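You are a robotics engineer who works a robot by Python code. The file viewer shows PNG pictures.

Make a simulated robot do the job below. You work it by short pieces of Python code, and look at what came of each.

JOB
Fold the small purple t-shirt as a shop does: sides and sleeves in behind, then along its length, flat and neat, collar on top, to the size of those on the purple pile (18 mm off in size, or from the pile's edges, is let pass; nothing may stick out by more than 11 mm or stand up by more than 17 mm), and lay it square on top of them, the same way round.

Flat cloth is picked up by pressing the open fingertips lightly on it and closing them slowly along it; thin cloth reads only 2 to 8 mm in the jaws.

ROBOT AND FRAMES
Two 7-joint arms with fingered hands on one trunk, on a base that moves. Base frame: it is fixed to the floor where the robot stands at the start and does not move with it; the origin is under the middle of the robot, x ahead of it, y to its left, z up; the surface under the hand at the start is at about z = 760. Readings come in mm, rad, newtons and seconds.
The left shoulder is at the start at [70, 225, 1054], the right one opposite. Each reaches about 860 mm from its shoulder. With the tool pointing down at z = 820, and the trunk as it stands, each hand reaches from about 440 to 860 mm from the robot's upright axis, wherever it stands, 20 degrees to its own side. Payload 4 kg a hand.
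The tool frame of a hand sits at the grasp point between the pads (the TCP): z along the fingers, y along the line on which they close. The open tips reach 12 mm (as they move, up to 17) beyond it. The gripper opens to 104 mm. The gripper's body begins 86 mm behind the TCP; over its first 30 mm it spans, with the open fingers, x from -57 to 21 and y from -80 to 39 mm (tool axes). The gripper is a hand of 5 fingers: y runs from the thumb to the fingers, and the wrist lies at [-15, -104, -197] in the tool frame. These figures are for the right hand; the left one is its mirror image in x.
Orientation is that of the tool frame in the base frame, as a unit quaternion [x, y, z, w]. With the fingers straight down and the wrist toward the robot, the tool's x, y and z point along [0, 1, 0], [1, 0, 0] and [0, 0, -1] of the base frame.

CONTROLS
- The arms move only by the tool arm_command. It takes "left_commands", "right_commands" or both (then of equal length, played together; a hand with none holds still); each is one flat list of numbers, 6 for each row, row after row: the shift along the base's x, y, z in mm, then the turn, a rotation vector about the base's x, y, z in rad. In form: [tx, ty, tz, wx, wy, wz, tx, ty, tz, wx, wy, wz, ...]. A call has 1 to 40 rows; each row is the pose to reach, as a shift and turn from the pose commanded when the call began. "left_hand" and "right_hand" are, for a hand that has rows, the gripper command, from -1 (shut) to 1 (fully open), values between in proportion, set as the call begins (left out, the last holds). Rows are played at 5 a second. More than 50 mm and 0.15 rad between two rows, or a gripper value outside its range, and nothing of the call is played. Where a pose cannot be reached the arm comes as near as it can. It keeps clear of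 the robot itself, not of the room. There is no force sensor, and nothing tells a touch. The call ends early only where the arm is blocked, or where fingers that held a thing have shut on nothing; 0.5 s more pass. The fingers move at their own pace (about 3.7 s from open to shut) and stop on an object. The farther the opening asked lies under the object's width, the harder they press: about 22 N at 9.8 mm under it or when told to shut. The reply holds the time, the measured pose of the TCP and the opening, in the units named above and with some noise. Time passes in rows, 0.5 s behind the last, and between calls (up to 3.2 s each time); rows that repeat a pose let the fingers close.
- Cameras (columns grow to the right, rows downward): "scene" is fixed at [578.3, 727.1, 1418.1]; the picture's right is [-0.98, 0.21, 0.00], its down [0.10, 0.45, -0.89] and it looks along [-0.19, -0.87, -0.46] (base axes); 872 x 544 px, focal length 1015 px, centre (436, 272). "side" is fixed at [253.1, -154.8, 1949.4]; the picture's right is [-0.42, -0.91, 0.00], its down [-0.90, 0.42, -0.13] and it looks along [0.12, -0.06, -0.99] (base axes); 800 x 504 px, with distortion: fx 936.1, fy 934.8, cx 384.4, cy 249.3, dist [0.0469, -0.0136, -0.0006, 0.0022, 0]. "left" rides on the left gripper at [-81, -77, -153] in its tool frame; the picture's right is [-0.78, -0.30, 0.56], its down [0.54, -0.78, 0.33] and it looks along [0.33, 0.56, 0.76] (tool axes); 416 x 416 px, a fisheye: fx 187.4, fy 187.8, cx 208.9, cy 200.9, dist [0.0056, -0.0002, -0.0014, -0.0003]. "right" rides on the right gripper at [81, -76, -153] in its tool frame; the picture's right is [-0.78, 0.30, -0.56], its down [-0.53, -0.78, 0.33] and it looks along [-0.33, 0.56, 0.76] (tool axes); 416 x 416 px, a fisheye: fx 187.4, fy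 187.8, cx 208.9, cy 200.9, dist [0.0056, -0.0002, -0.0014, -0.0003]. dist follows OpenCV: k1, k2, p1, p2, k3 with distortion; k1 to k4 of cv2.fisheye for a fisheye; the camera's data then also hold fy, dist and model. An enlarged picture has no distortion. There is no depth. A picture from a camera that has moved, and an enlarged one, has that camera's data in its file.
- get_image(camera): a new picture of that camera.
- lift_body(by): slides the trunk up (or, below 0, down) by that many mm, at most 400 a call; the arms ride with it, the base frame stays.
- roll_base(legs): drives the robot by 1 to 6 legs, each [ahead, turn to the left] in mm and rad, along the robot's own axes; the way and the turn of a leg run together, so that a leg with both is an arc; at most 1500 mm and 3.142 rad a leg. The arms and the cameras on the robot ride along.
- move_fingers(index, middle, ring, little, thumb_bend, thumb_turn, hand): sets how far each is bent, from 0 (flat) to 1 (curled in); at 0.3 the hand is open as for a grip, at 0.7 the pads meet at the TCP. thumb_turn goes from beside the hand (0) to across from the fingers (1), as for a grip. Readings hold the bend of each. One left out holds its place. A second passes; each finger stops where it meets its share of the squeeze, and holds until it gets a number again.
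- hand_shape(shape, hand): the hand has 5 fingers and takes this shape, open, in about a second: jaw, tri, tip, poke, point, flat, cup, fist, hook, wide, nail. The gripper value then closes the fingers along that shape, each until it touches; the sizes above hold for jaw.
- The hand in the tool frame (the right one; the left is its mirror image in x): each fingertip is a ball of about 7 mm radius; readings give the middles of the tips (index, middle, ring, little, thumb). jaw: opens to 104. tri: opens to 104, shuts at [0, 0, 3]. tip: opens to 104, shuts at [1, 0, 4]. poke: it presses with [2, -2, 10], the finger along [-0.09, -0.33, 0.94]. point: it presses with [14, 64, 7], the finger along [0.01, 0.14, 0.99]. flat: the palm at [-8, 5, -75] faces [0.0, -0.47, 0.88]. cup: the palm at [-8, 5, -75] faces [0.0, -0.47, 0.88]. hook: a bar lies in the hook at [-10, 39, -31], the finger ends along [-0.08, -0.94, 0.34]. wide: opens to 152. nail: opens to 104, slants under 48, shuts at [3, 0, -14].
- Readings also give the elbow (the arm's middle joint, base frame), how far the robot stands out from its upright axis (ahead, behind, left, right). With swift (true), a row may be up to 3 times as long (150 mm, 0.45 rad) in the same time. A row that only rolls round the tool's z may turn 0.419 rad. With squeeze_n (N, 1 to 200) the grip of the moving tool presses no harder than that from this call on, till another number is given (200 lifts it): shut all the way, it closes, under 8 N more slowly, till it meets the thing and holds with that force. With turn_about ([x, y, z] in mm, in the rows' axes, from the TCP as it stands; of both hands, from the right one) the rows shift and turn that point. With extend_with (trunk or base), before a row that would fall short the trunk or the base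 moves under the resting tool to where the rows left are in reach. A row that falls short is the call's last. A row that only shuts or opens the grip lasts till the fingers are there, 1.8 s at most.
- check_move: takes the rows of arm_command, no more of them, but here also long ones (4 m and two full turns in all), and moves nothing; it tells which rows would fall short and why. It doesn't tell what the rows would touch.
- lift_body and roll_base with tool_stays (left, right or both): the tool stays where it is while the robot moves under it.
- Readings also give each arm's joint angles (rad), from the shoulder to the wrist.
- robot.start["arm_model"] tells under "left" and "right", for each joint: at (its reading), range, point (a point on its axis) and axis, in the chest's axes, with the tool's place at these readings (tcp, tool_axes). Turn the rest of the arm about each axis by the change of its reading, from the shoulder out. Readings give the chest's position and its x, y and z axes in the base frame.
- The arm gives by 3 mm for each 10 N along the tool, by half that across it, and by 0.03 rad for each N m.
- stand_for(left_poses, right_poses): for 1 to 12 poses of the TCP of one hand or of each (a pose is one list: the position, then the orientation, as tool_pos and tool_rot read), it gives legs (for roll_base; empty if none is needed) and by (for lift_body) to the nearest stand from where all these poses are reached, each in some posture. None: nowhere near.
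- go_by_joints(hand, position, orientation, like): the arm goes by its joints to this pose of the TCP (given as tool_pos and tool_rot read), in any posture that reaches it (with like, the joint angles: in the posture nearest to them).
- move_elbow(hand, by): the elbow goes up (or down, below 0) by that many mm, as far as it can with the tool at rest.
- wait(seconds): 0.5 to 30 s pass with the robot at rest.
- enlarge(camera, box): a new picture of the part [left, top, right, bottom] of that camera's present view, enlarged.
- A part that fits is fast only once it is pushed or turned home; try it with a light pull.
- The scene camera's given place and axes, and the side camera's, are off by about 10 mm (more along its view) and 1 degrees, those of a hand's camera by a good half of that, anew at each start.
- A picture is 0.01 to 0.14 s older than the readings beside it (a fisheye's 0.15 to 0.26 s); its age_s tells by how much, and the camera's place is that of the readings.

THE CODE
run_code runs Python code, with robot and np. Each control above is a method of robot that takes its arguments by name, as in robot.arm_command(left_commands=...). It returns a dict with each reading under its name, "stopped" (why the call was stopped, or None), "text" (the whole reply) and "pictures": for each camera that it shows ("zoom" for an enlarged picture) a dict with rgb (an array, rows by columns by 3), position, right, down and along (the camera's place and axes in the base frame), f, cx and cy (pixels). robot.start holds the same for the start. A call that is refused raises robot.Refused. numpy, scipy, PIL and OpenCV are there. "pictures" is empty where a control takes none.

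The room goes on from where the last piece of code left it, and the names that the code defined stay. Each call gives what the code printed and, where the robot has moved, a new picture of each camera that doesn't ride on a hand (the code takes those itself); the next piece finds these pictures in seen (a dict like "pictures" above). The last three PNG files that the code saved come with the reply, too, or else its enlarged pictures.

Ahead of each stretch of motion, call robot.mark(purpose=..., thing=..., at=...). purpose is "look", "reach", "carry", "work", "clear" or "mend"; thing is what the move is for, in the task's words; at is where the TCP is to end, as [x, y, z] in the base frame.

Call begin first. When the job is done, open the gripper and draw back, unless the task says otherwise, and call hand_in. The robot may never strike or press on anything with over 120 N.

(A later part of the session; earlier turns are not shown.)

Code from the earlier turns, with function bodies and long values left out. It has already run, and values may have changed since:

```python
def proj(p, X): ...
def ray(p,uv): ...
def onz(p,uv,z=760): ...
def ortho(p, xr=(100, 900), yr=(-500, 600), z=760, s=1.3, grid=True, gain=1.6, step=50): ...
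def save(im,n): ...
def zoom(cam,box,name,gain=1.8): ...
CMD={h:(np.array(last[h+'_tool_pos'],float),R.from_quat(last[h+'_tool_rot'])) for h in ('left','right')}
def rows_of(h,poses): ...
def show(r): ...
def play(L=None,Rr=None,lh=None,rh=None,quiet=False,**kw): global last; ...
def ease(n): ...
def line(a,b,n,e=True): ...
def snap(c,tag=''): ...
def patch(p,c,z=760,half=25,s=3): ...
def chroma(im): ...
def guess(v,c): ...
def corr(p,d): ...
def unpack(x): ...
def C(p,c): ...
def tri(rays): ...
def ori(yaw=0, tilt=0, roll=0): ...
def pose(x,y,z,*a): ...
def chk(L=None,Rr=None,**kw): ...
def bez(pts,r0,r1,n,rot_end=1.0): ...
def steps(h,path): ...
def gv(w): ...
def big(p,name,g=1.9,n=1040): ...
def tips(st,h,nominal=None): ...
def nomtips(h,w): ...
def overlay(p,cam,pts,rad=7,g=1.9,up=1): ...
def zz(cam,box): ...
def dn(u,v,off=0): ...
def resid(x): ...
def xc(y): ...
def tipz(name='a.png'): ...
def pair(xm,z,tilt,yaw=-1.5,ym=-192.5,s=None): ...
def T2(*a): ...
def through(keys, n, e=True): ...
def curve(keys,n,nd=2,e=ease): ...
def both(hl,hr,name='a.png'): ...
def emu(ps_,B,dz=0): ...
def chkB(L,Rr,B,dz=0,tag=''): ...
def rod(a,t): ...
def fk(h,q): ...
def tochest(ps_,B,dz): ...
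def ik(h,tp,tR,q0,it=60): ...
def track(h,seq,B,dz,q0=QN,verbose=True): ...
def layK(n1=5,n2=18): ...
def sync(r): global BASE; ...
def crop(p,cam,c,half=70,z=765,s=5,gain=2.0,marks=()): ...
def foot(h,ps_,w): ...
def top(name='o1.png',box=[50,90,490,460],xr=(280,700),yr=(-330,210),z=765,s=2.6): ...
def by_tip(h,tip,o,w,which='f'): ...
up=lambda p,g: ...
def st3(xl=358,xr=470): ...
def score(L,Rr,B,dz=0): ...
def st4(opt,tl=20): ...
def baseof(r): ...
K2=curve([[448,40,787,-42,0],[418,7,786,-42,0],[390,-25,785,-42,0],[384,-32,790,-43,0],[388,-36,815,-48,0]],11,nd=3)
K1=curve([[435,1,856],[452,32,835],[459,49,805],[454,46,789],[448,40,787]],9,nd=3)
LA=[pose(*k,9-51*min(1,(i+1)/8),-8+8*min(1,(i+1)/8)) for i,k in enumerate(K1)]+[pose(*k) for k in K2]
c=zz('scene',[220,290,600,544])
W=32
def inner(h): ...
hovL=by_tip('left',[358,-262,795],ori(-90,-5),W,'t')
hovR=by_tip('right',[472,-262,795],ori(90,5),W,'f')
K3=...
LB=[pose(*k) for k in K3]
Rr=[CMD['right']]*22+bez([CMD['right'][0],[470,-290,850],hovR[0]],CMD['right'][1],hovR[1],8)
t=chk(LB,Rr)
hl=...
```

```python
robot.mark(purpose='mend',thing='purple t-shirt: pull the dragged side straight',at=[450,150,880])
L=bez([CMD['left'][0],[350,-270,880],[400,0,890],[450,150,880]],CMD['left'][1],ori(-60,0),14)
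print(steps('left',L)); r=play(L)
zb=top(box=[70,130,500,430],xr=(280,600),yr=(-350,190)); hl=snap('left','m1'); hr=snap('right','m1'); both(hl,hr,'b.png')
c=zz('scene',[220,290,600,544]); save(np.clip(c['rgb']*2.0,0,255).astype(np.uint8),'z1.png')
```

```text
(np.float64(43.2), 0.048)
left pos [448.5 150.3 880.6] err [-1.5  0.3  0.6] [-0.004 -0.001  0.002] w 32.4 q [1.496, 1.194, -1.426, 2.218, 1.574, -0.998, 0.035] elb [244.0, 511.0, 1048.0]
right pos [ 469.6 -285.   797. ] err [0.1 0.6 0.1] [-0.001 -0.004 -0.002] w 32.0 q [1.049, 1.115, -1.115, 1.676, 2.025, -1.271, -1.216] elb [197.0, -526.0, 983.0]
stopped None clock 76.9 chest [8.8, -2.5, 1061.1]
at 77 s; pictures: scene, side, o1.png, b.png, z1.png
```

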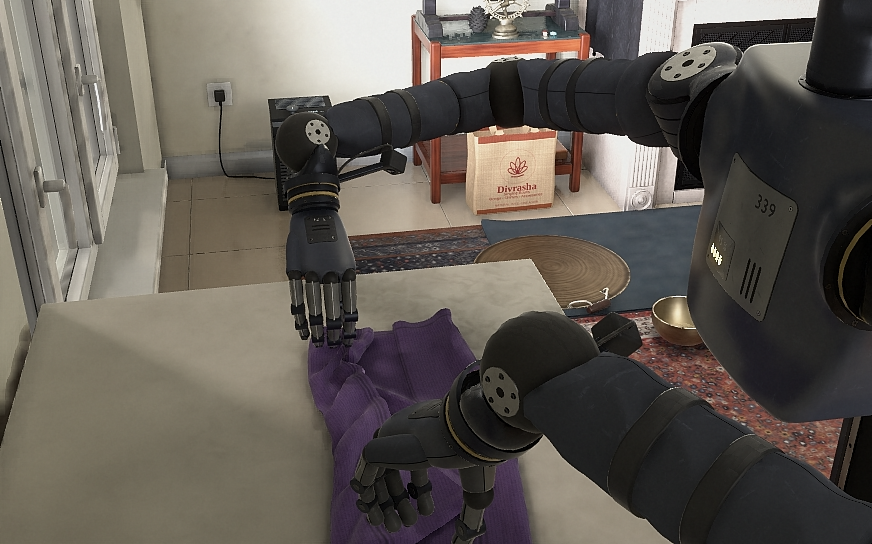

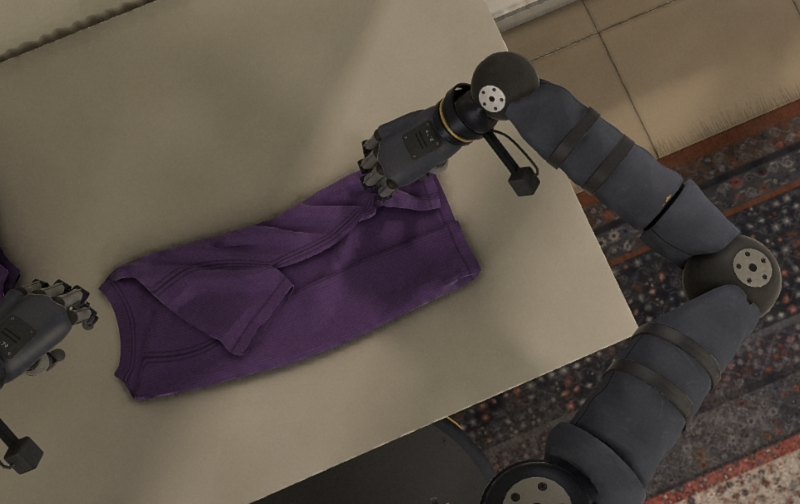

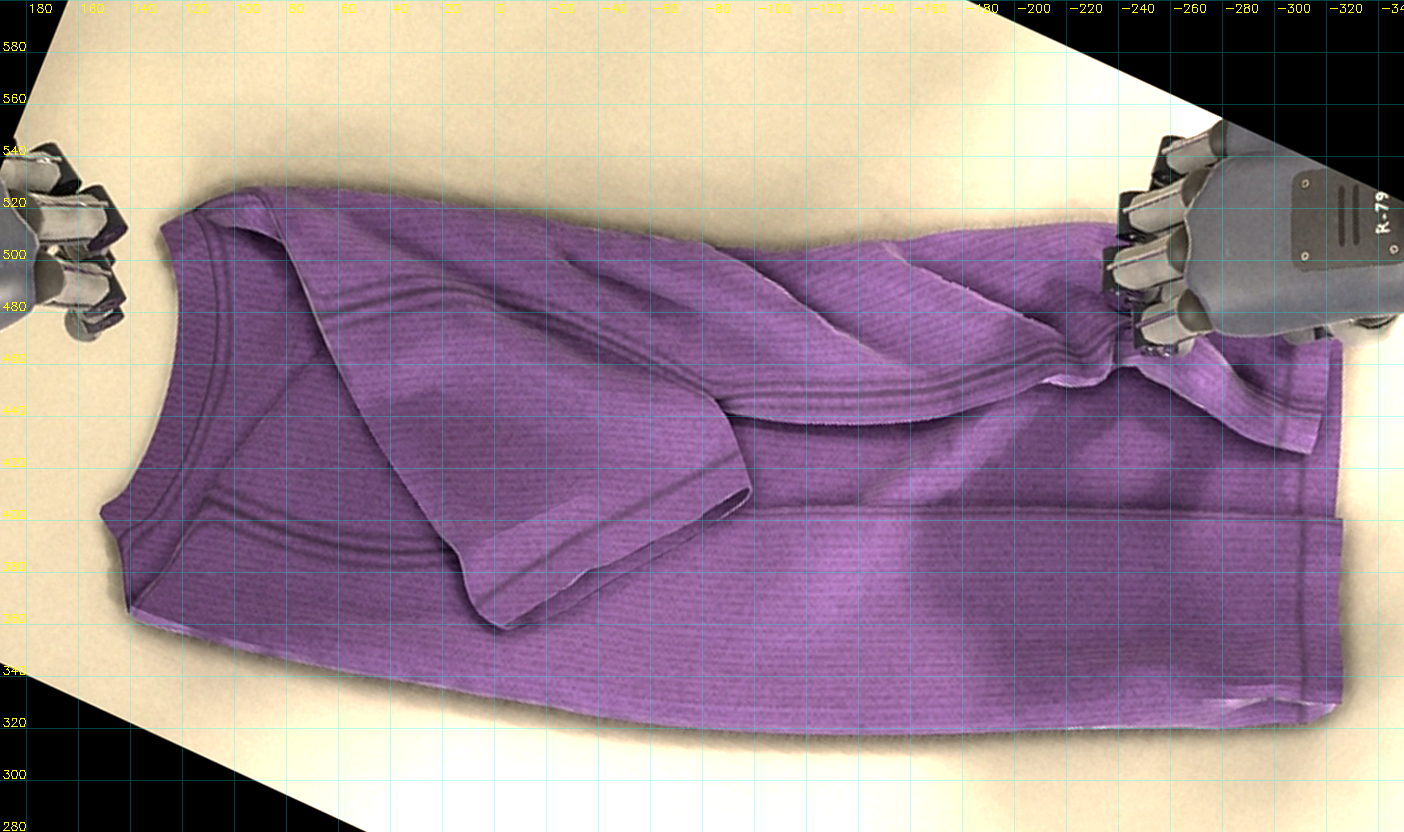

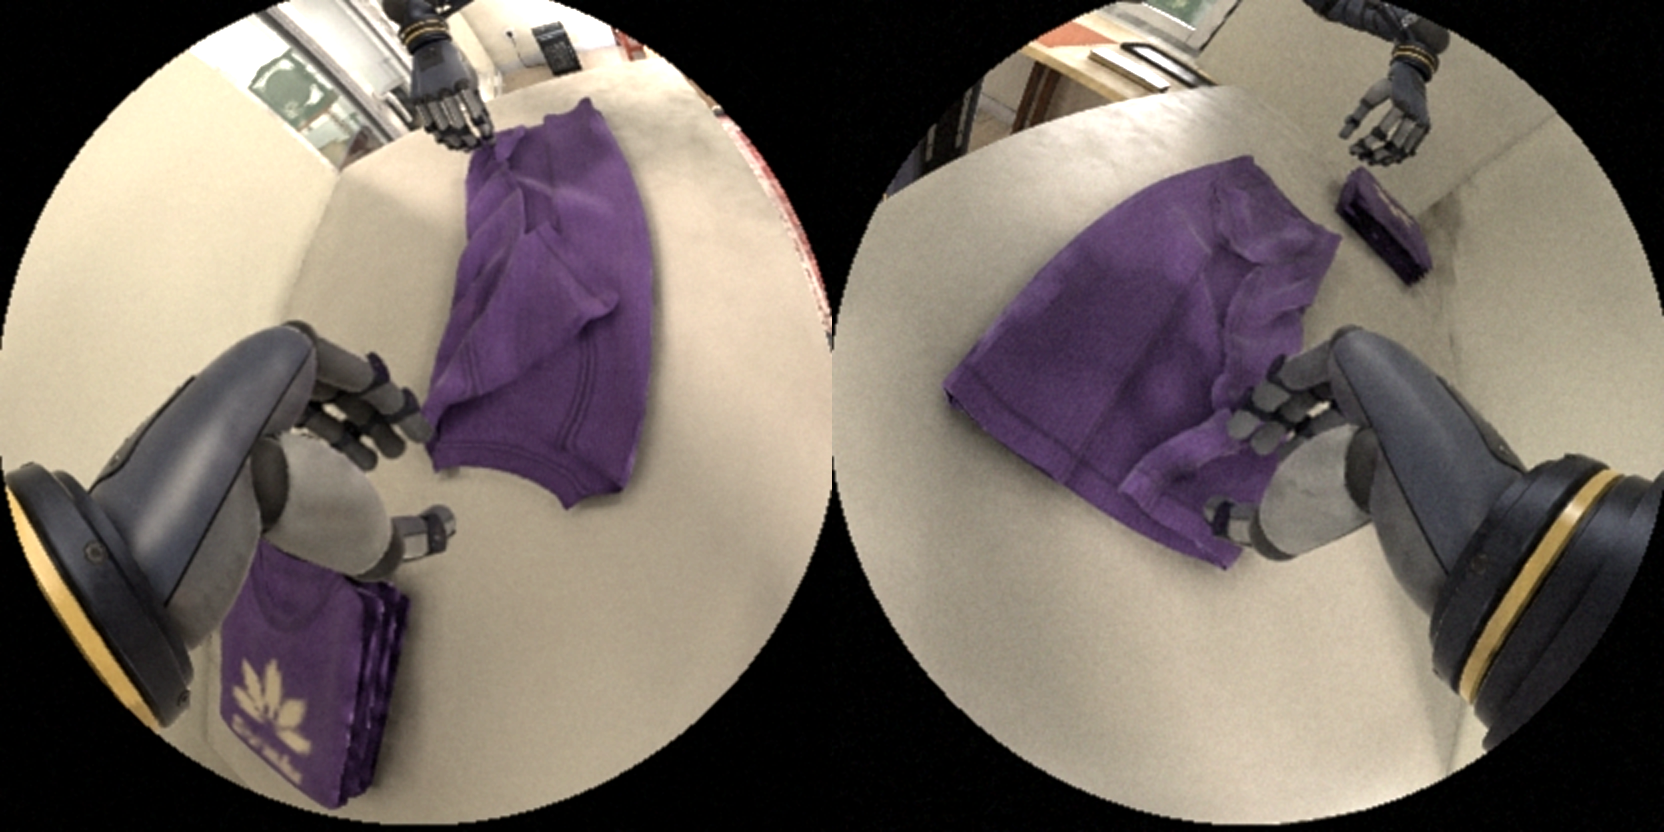

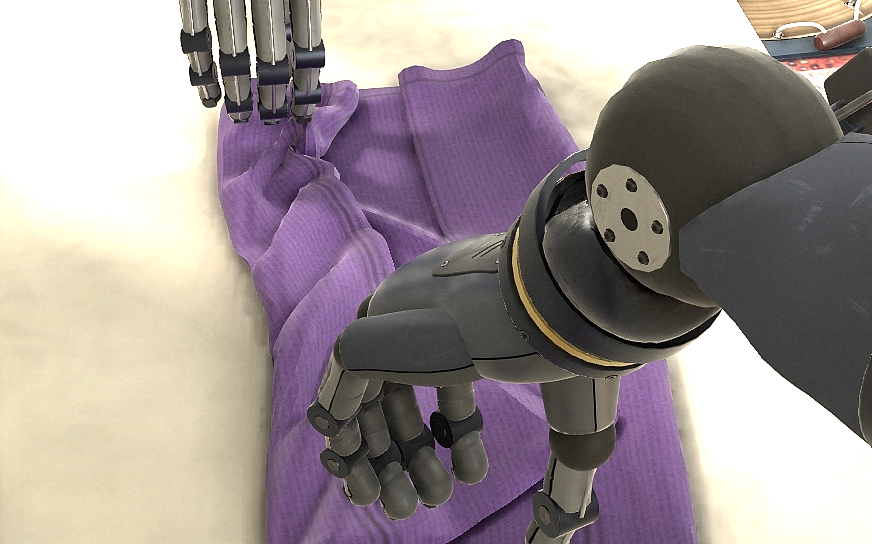

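```python
a=zz('left',[195,130,335,270]); b=zz('right',[130,150,280,300])
save(np.hstack([up(a,2.4),up(b,2.4)]),'a.png')
sz=zz('side',[90,230,250,331]); save(np.clip(sz['rgb']*2.8,0,255).astype(np.uint8),'z2.png')
d=zz('right',[160,60,270,170]); save(up(d,2.6),'z1.png')
```

```text
at 77 s; pictures: a.png, z2.png, z1.png
```

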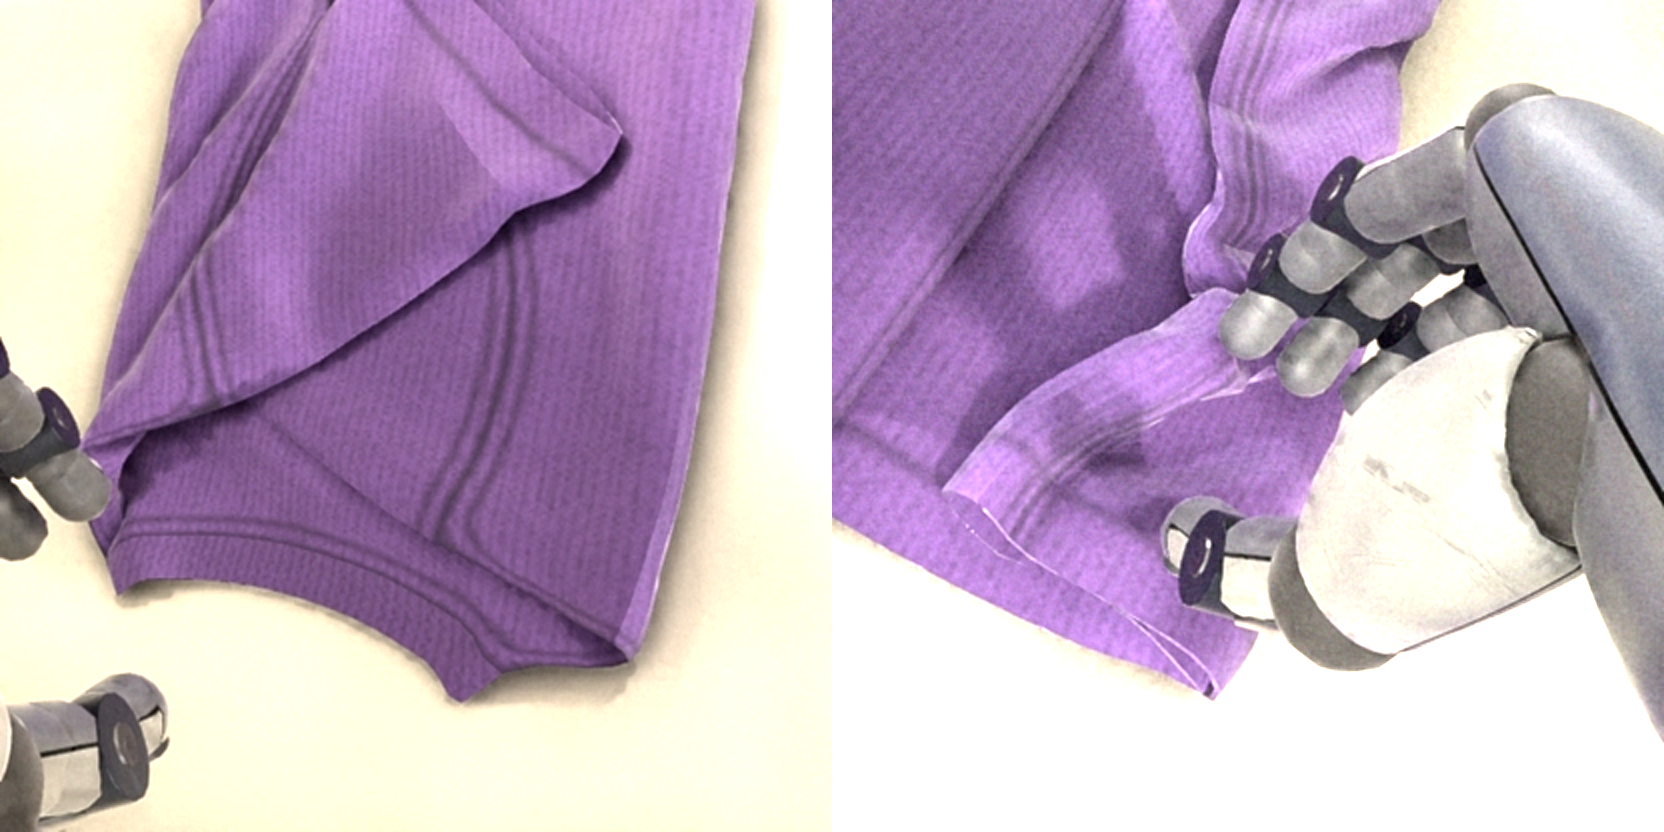

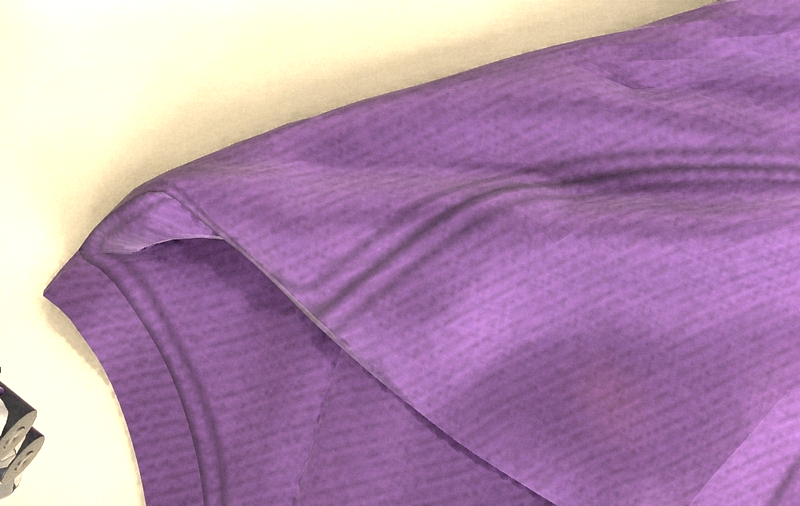

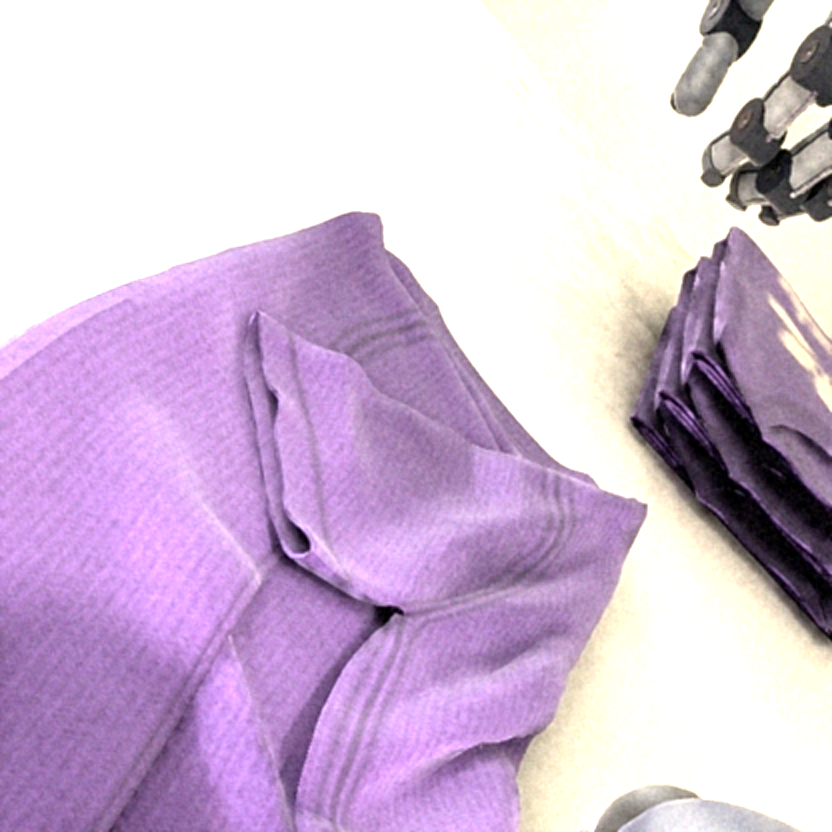

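```python
ap=T2((sz,'side',(160,191)),(d,'right',(646/2,506/2)),(a,'left',(82/2,443/2))); print('apex',ap)
print('collar tip',T2((sz,'side',(44,294)),(a,'left',(120/2,597/2))))
print('armhole top',T2((sz,'side',(322,322)),(a,'left',(212/2,405/2))))
print('sleeve tip',T2((d,'right',(260/2,311/2)),(a,'left',(622/2,130/2))))
print('far hem',onz(C(b,'right'),((1214-832)/2,698/2),764),'flap hem',onz(C(b,'right'),((945-832)/2,487/2),775))
save(np.hstack([crop(zb,'side',(500,70),z=785,s=5,gain=2.4),crop(b,'right',(470,-290),z=770,s=5,gain=2.2)]),'a.png')
```

```text
apex (array([519.51605046,  84.83737322, 789.88860785]), [1.4, 1.5, 1.1])
collar tip (array([514.17733284, 130.14358748, 760.04754368]), [0.9, 0.9])
armhole top (array([476.93078444,  66.35040378, 773.09462141]), [2.8, 2.8])
sleeve tip (array([358.16832534,  -3.27792799, 776.75049817]), [0.0, 0.0])
far hem [ 499.37476353 -329.17905674  764.        ] flap hem [ 423.2292516  -317.93304513  775.        ]
at 77 s; pictures: a.png
```

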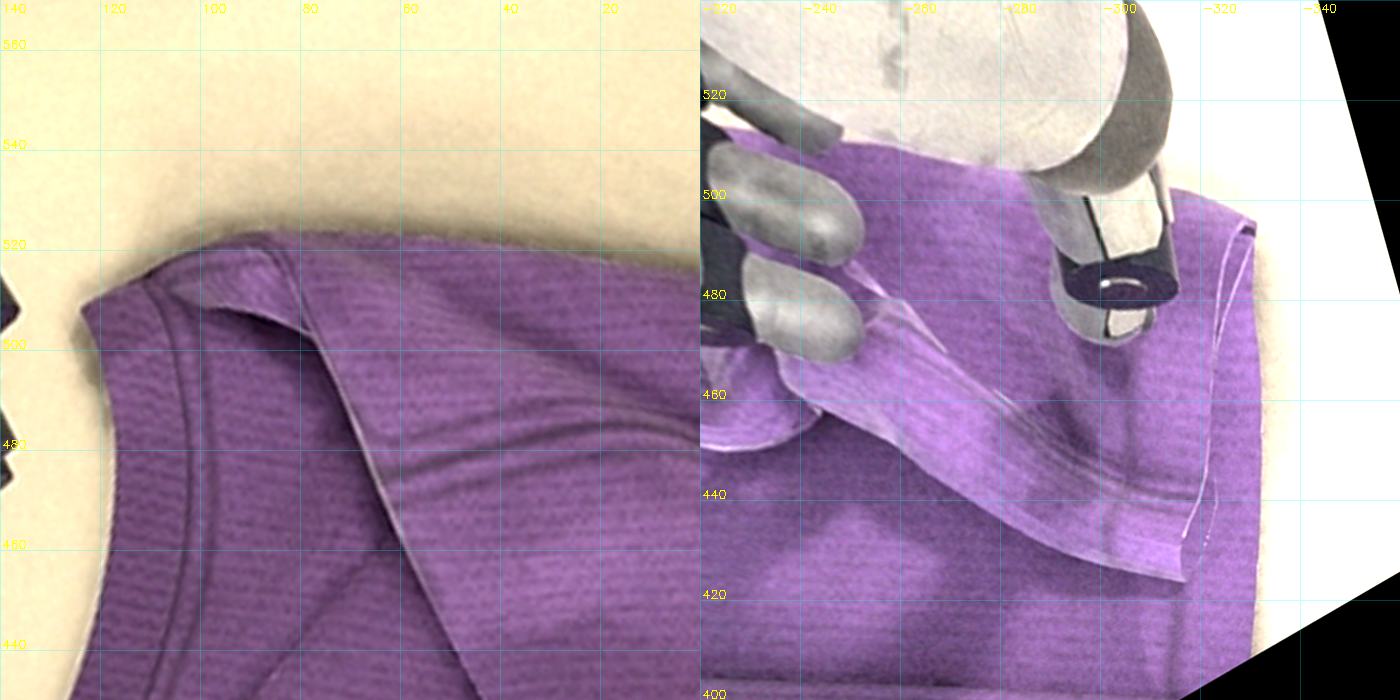

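```python
pL=pose(516,70,783,-8); pR=by_tip('right',[472.5,-290,769],ori(90,5),W,'f')
L=bez([CMD['left'][0],[516,70,880],pL[0]],CMD['left'][1],pL[1],11,0.75)
Rr=bez([CMD['right'][0],[pR[0][0],pR[0][1],805],pR[0]],CMD['right'][1],pR[1],11)
print(steps('left',L),steps('right',Rr),pR[0])
robot.mark(purpose='mend',thing='purple t-shirt: pin the hem, pinch the far shoulder',at=[516,70,783])
r=play(L,Rr); a,b=tipz('a.png')
```

```text
(np.float64(18.9), 0.141) (np.float64(5.5), 0.0) [ 470.         -313.55124386  770.85443052]
left pos [514.3  70.2 783.6] err [-1.7  0.2  0.6] [-0.002 -0.001 -0.003] w 32.4 q [1.372, 0.707, -1.609, 2.101, 0.717, -1.36, 1.403] elb [358.0, 405.0, 1001.0]
right pos [ 470.7 -313.7  773.8] err [ 0.7 -0.1  2.9] [-0.003 -0.006 -0.002] w 32.4 q [1.0, 1.133, -1.105, 1.602, 2.04, -1.283, -1.325] elb [189.0, -528.0, 977.0]
stopped None clock 79.6 chest [8.3, -2.3, 1058.5]
at 80 s; pictures: scene, side, a.png
```

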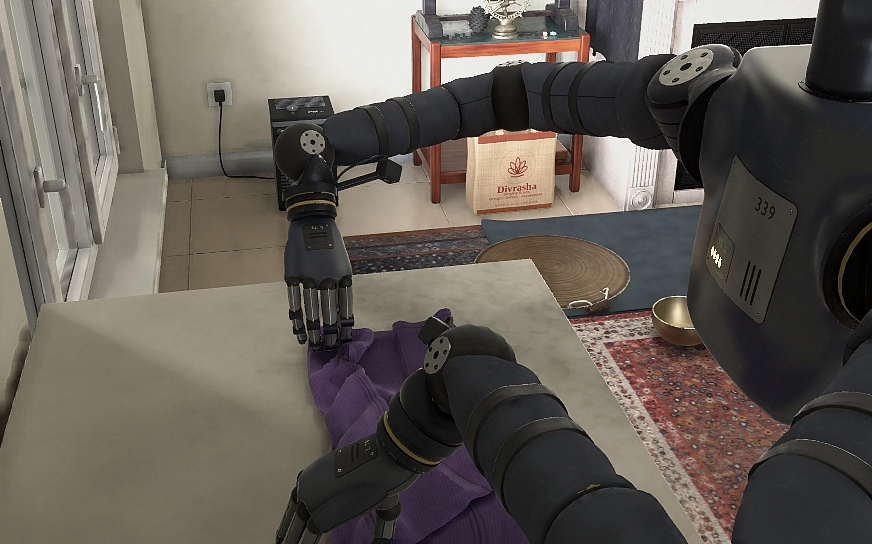

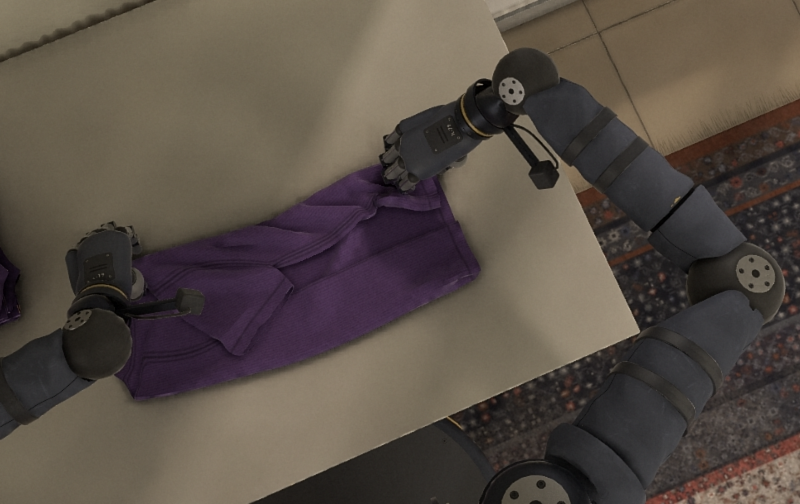

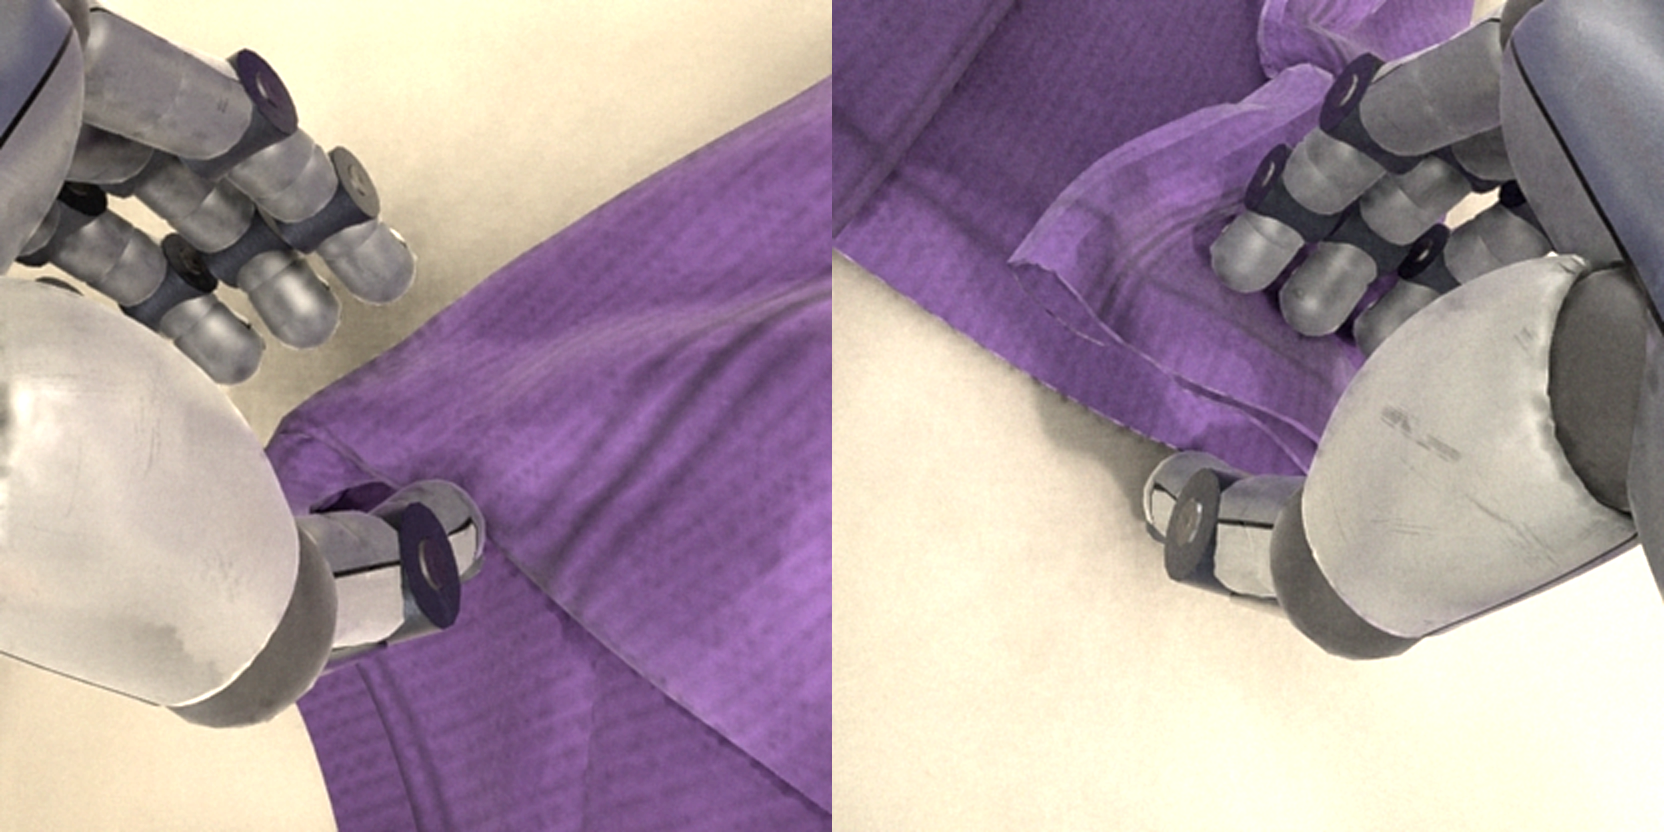

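```python
pL=pose(516,63,781,-8)
r=play(line(CMD['left'],pL,2)+[pL]*5,lh=-1); print(r['left_fingertips'])
a,b=tipz('a.png')
K=curve([[516,63,781,-8],[508,80,792,-4],[498,106,795,0]],7,nd=3)
r=play([pose(*k) for k in K])
zb=top(box=[50,130,500,430],xr=(280,600),yr=(-350,190)); hl=snap('left','m2'); hr=snap('right','m2'); both(hl,hr,'b.png')
```

```text
left pos [514.2  63.6 781.9] err [-1.8  0.6  0.9] [-0.002 -0.001 -0.003] w 0.0 q [1.382, 0.684, -1.628, 2.091, 0.716, -1.358, 1.422] elb [362.0, 399.0, 1003.0]
right pos [ 470.7 -313.6  773.7] err [ 0.7 -0.   2.8] [-0.005 -0.006 -0.   ] w 33.1 q [1.0, 1.133, -1.105, 1.602, 2.039, -1.283, -1.325] elb [190.0, -528.0, 977.0]
stopped None clock 81.4 chest [8.4, -2.4, 1059.2]
[[-6.3, 6.2, 5.3], [11.1, 5.2, 4.3], [27.8, 0.6, -0.2], [42.3, 3.4, -12.1], [0.7, -10.6, 3.9]]
left pos [496.7 106.2 795.2] err [-1.3  0.2  0.2] [-0.003 -0.003 -0.006] w 0.0 q [1.381, 0.794, -1.599, 2.208, 0.717, -1.463, 1.52] elb [341.0, 428.0, 1007.0]
right pos [ 470.8 -313.5  773.7] err [0.8 0.1 2.8] [-0.003 -0.006 -0.002] w 33.5 q [1.0, 1.133, -1.105, 1.6, 2.04, -1.283, -1.325] elb [190.0, -528.0, 977.0]
stopped None clock 83.5 chest [8.4, -2.3, 1059.2]
at 85 s; pictures: scene, side, a.png, o1.png, b.png
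```

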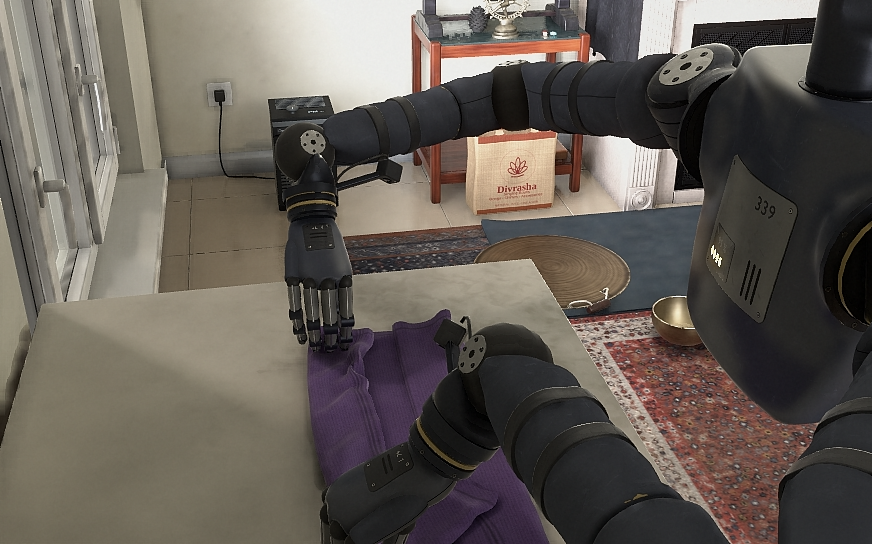

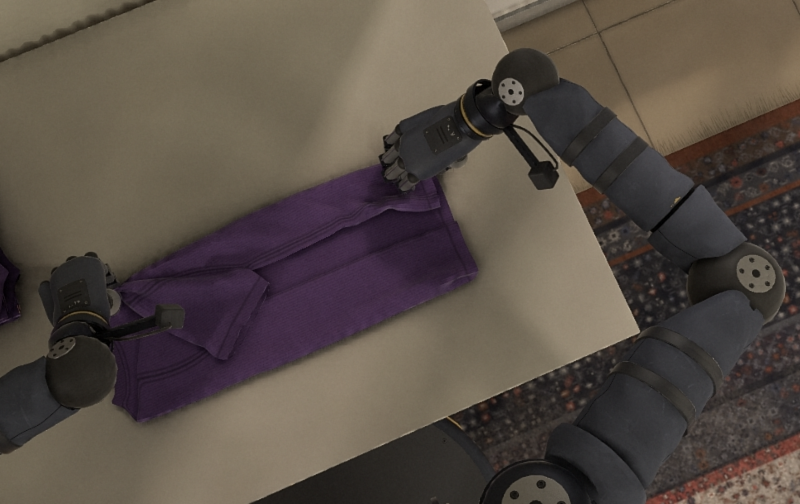

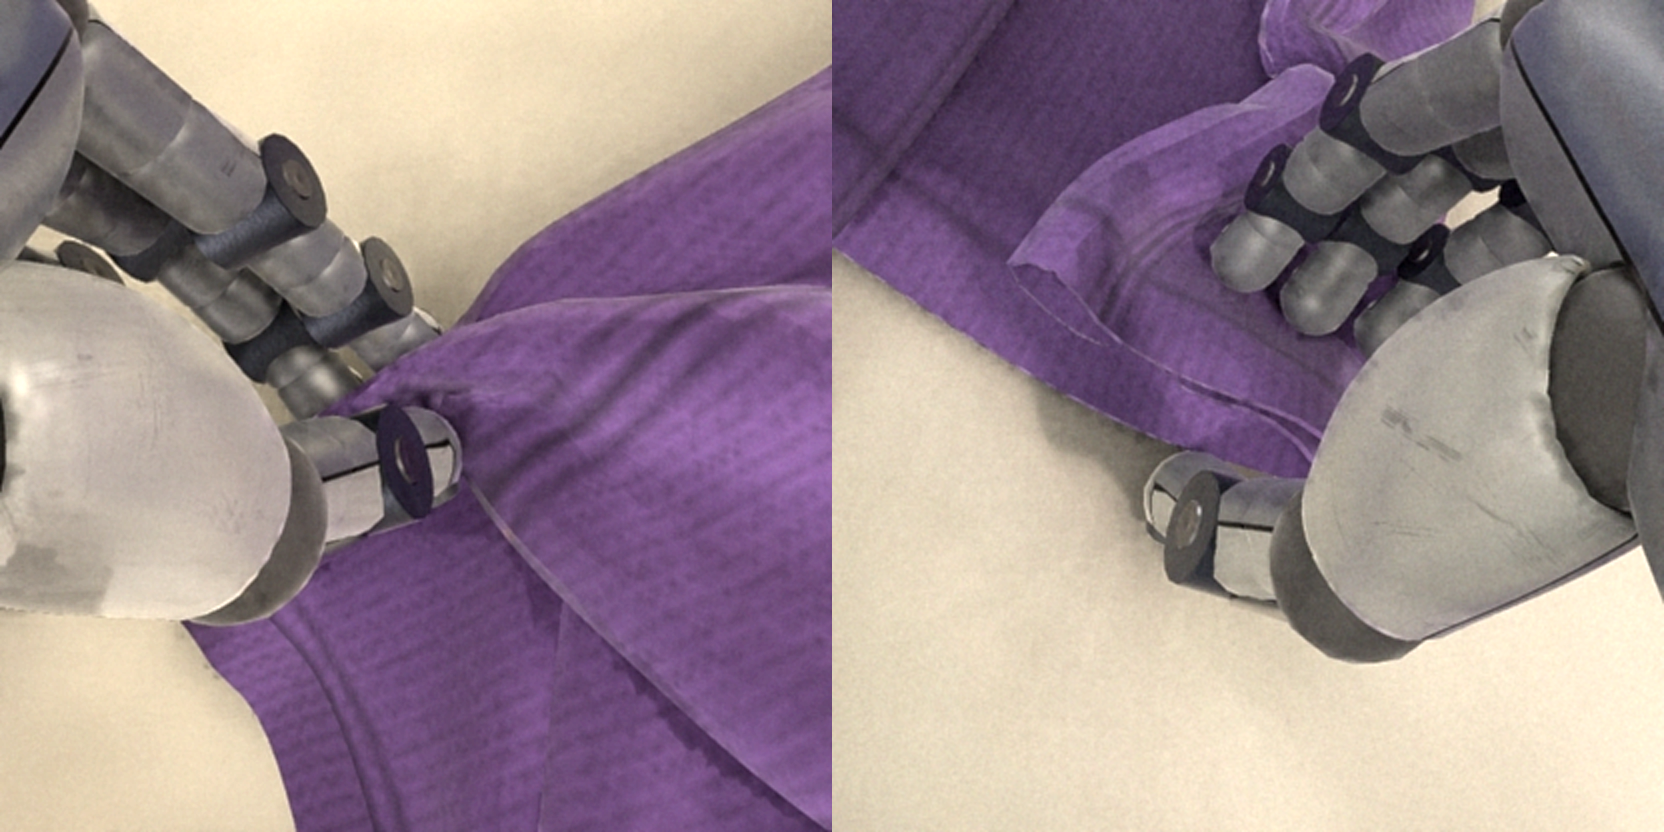

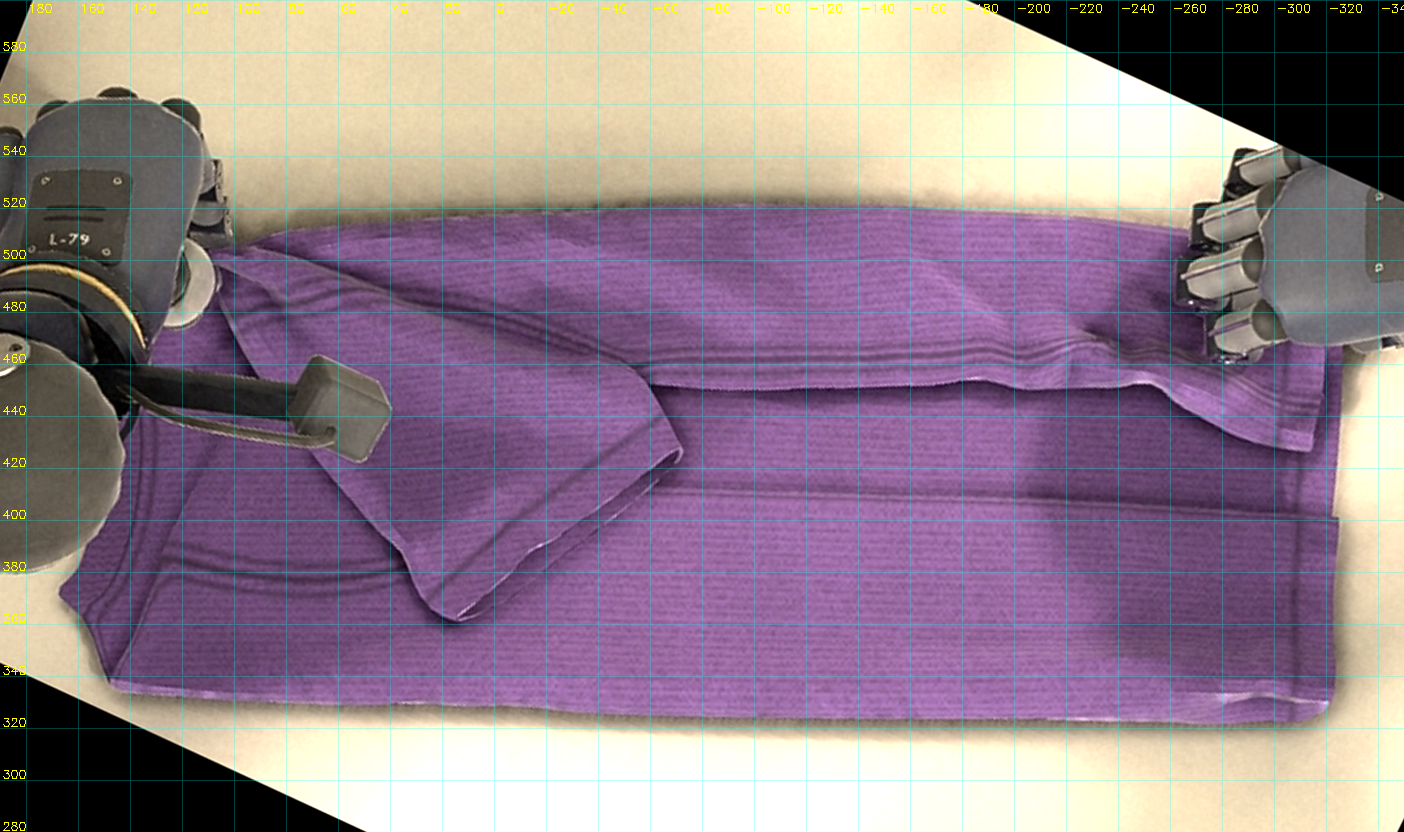

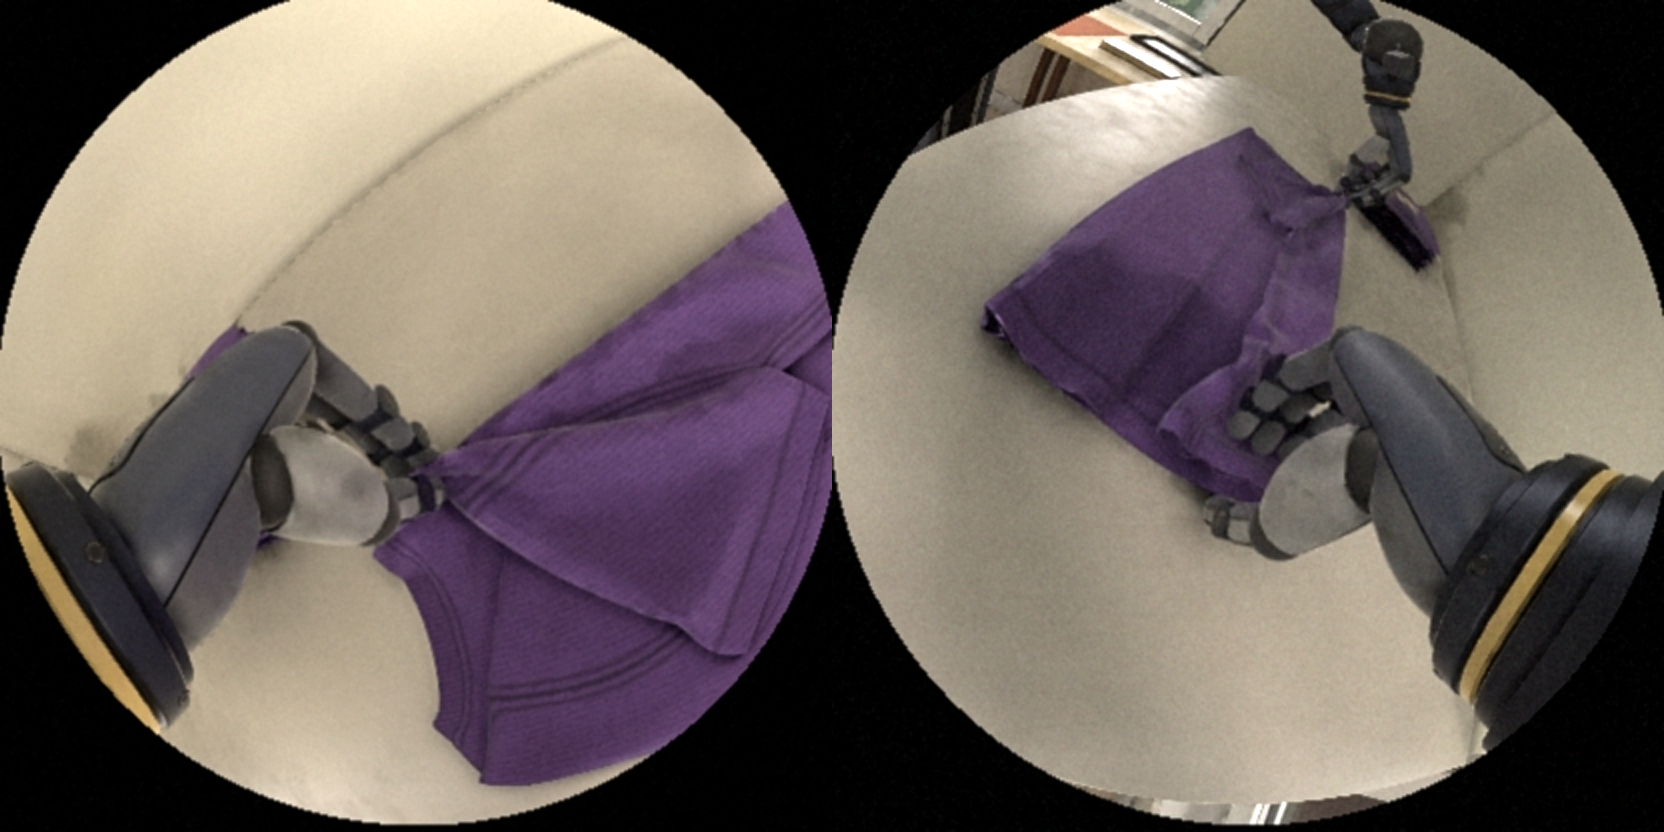

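```python
r=play(line(CMD['left'],pose(511,116,786,0,-15),5))
zb=top(box=[50,130,500,430],xr=(280,600),yr=(-350,190)); a,b=tipz('a.png')
```

```text
left pos [509.2 116.4 787. ] err [-1.8  0.4  1. ] [-0.004 -0.005 -0.001] w 0.0 q [1.419, 0.771, -1.564, 1.988, 1.058, -1.41, 1.307] elb [348.0, 422.0, 1016.0]
right pos [ 470.6 -313.3  773.7] err [0.6 0.3 2.8] [-0.003 -0.006 -0.   ] w 32.8 q [0.998, 1.133, -1.105, 1.604, 2.039, -1.281, -1.325] elb [189.0, -528.0, 977.0]
stopped None clock 86.3 chest [8.4, -2.4, 1059.2]
at 86 s; pictures: scene, side, o1.png, a.png
```

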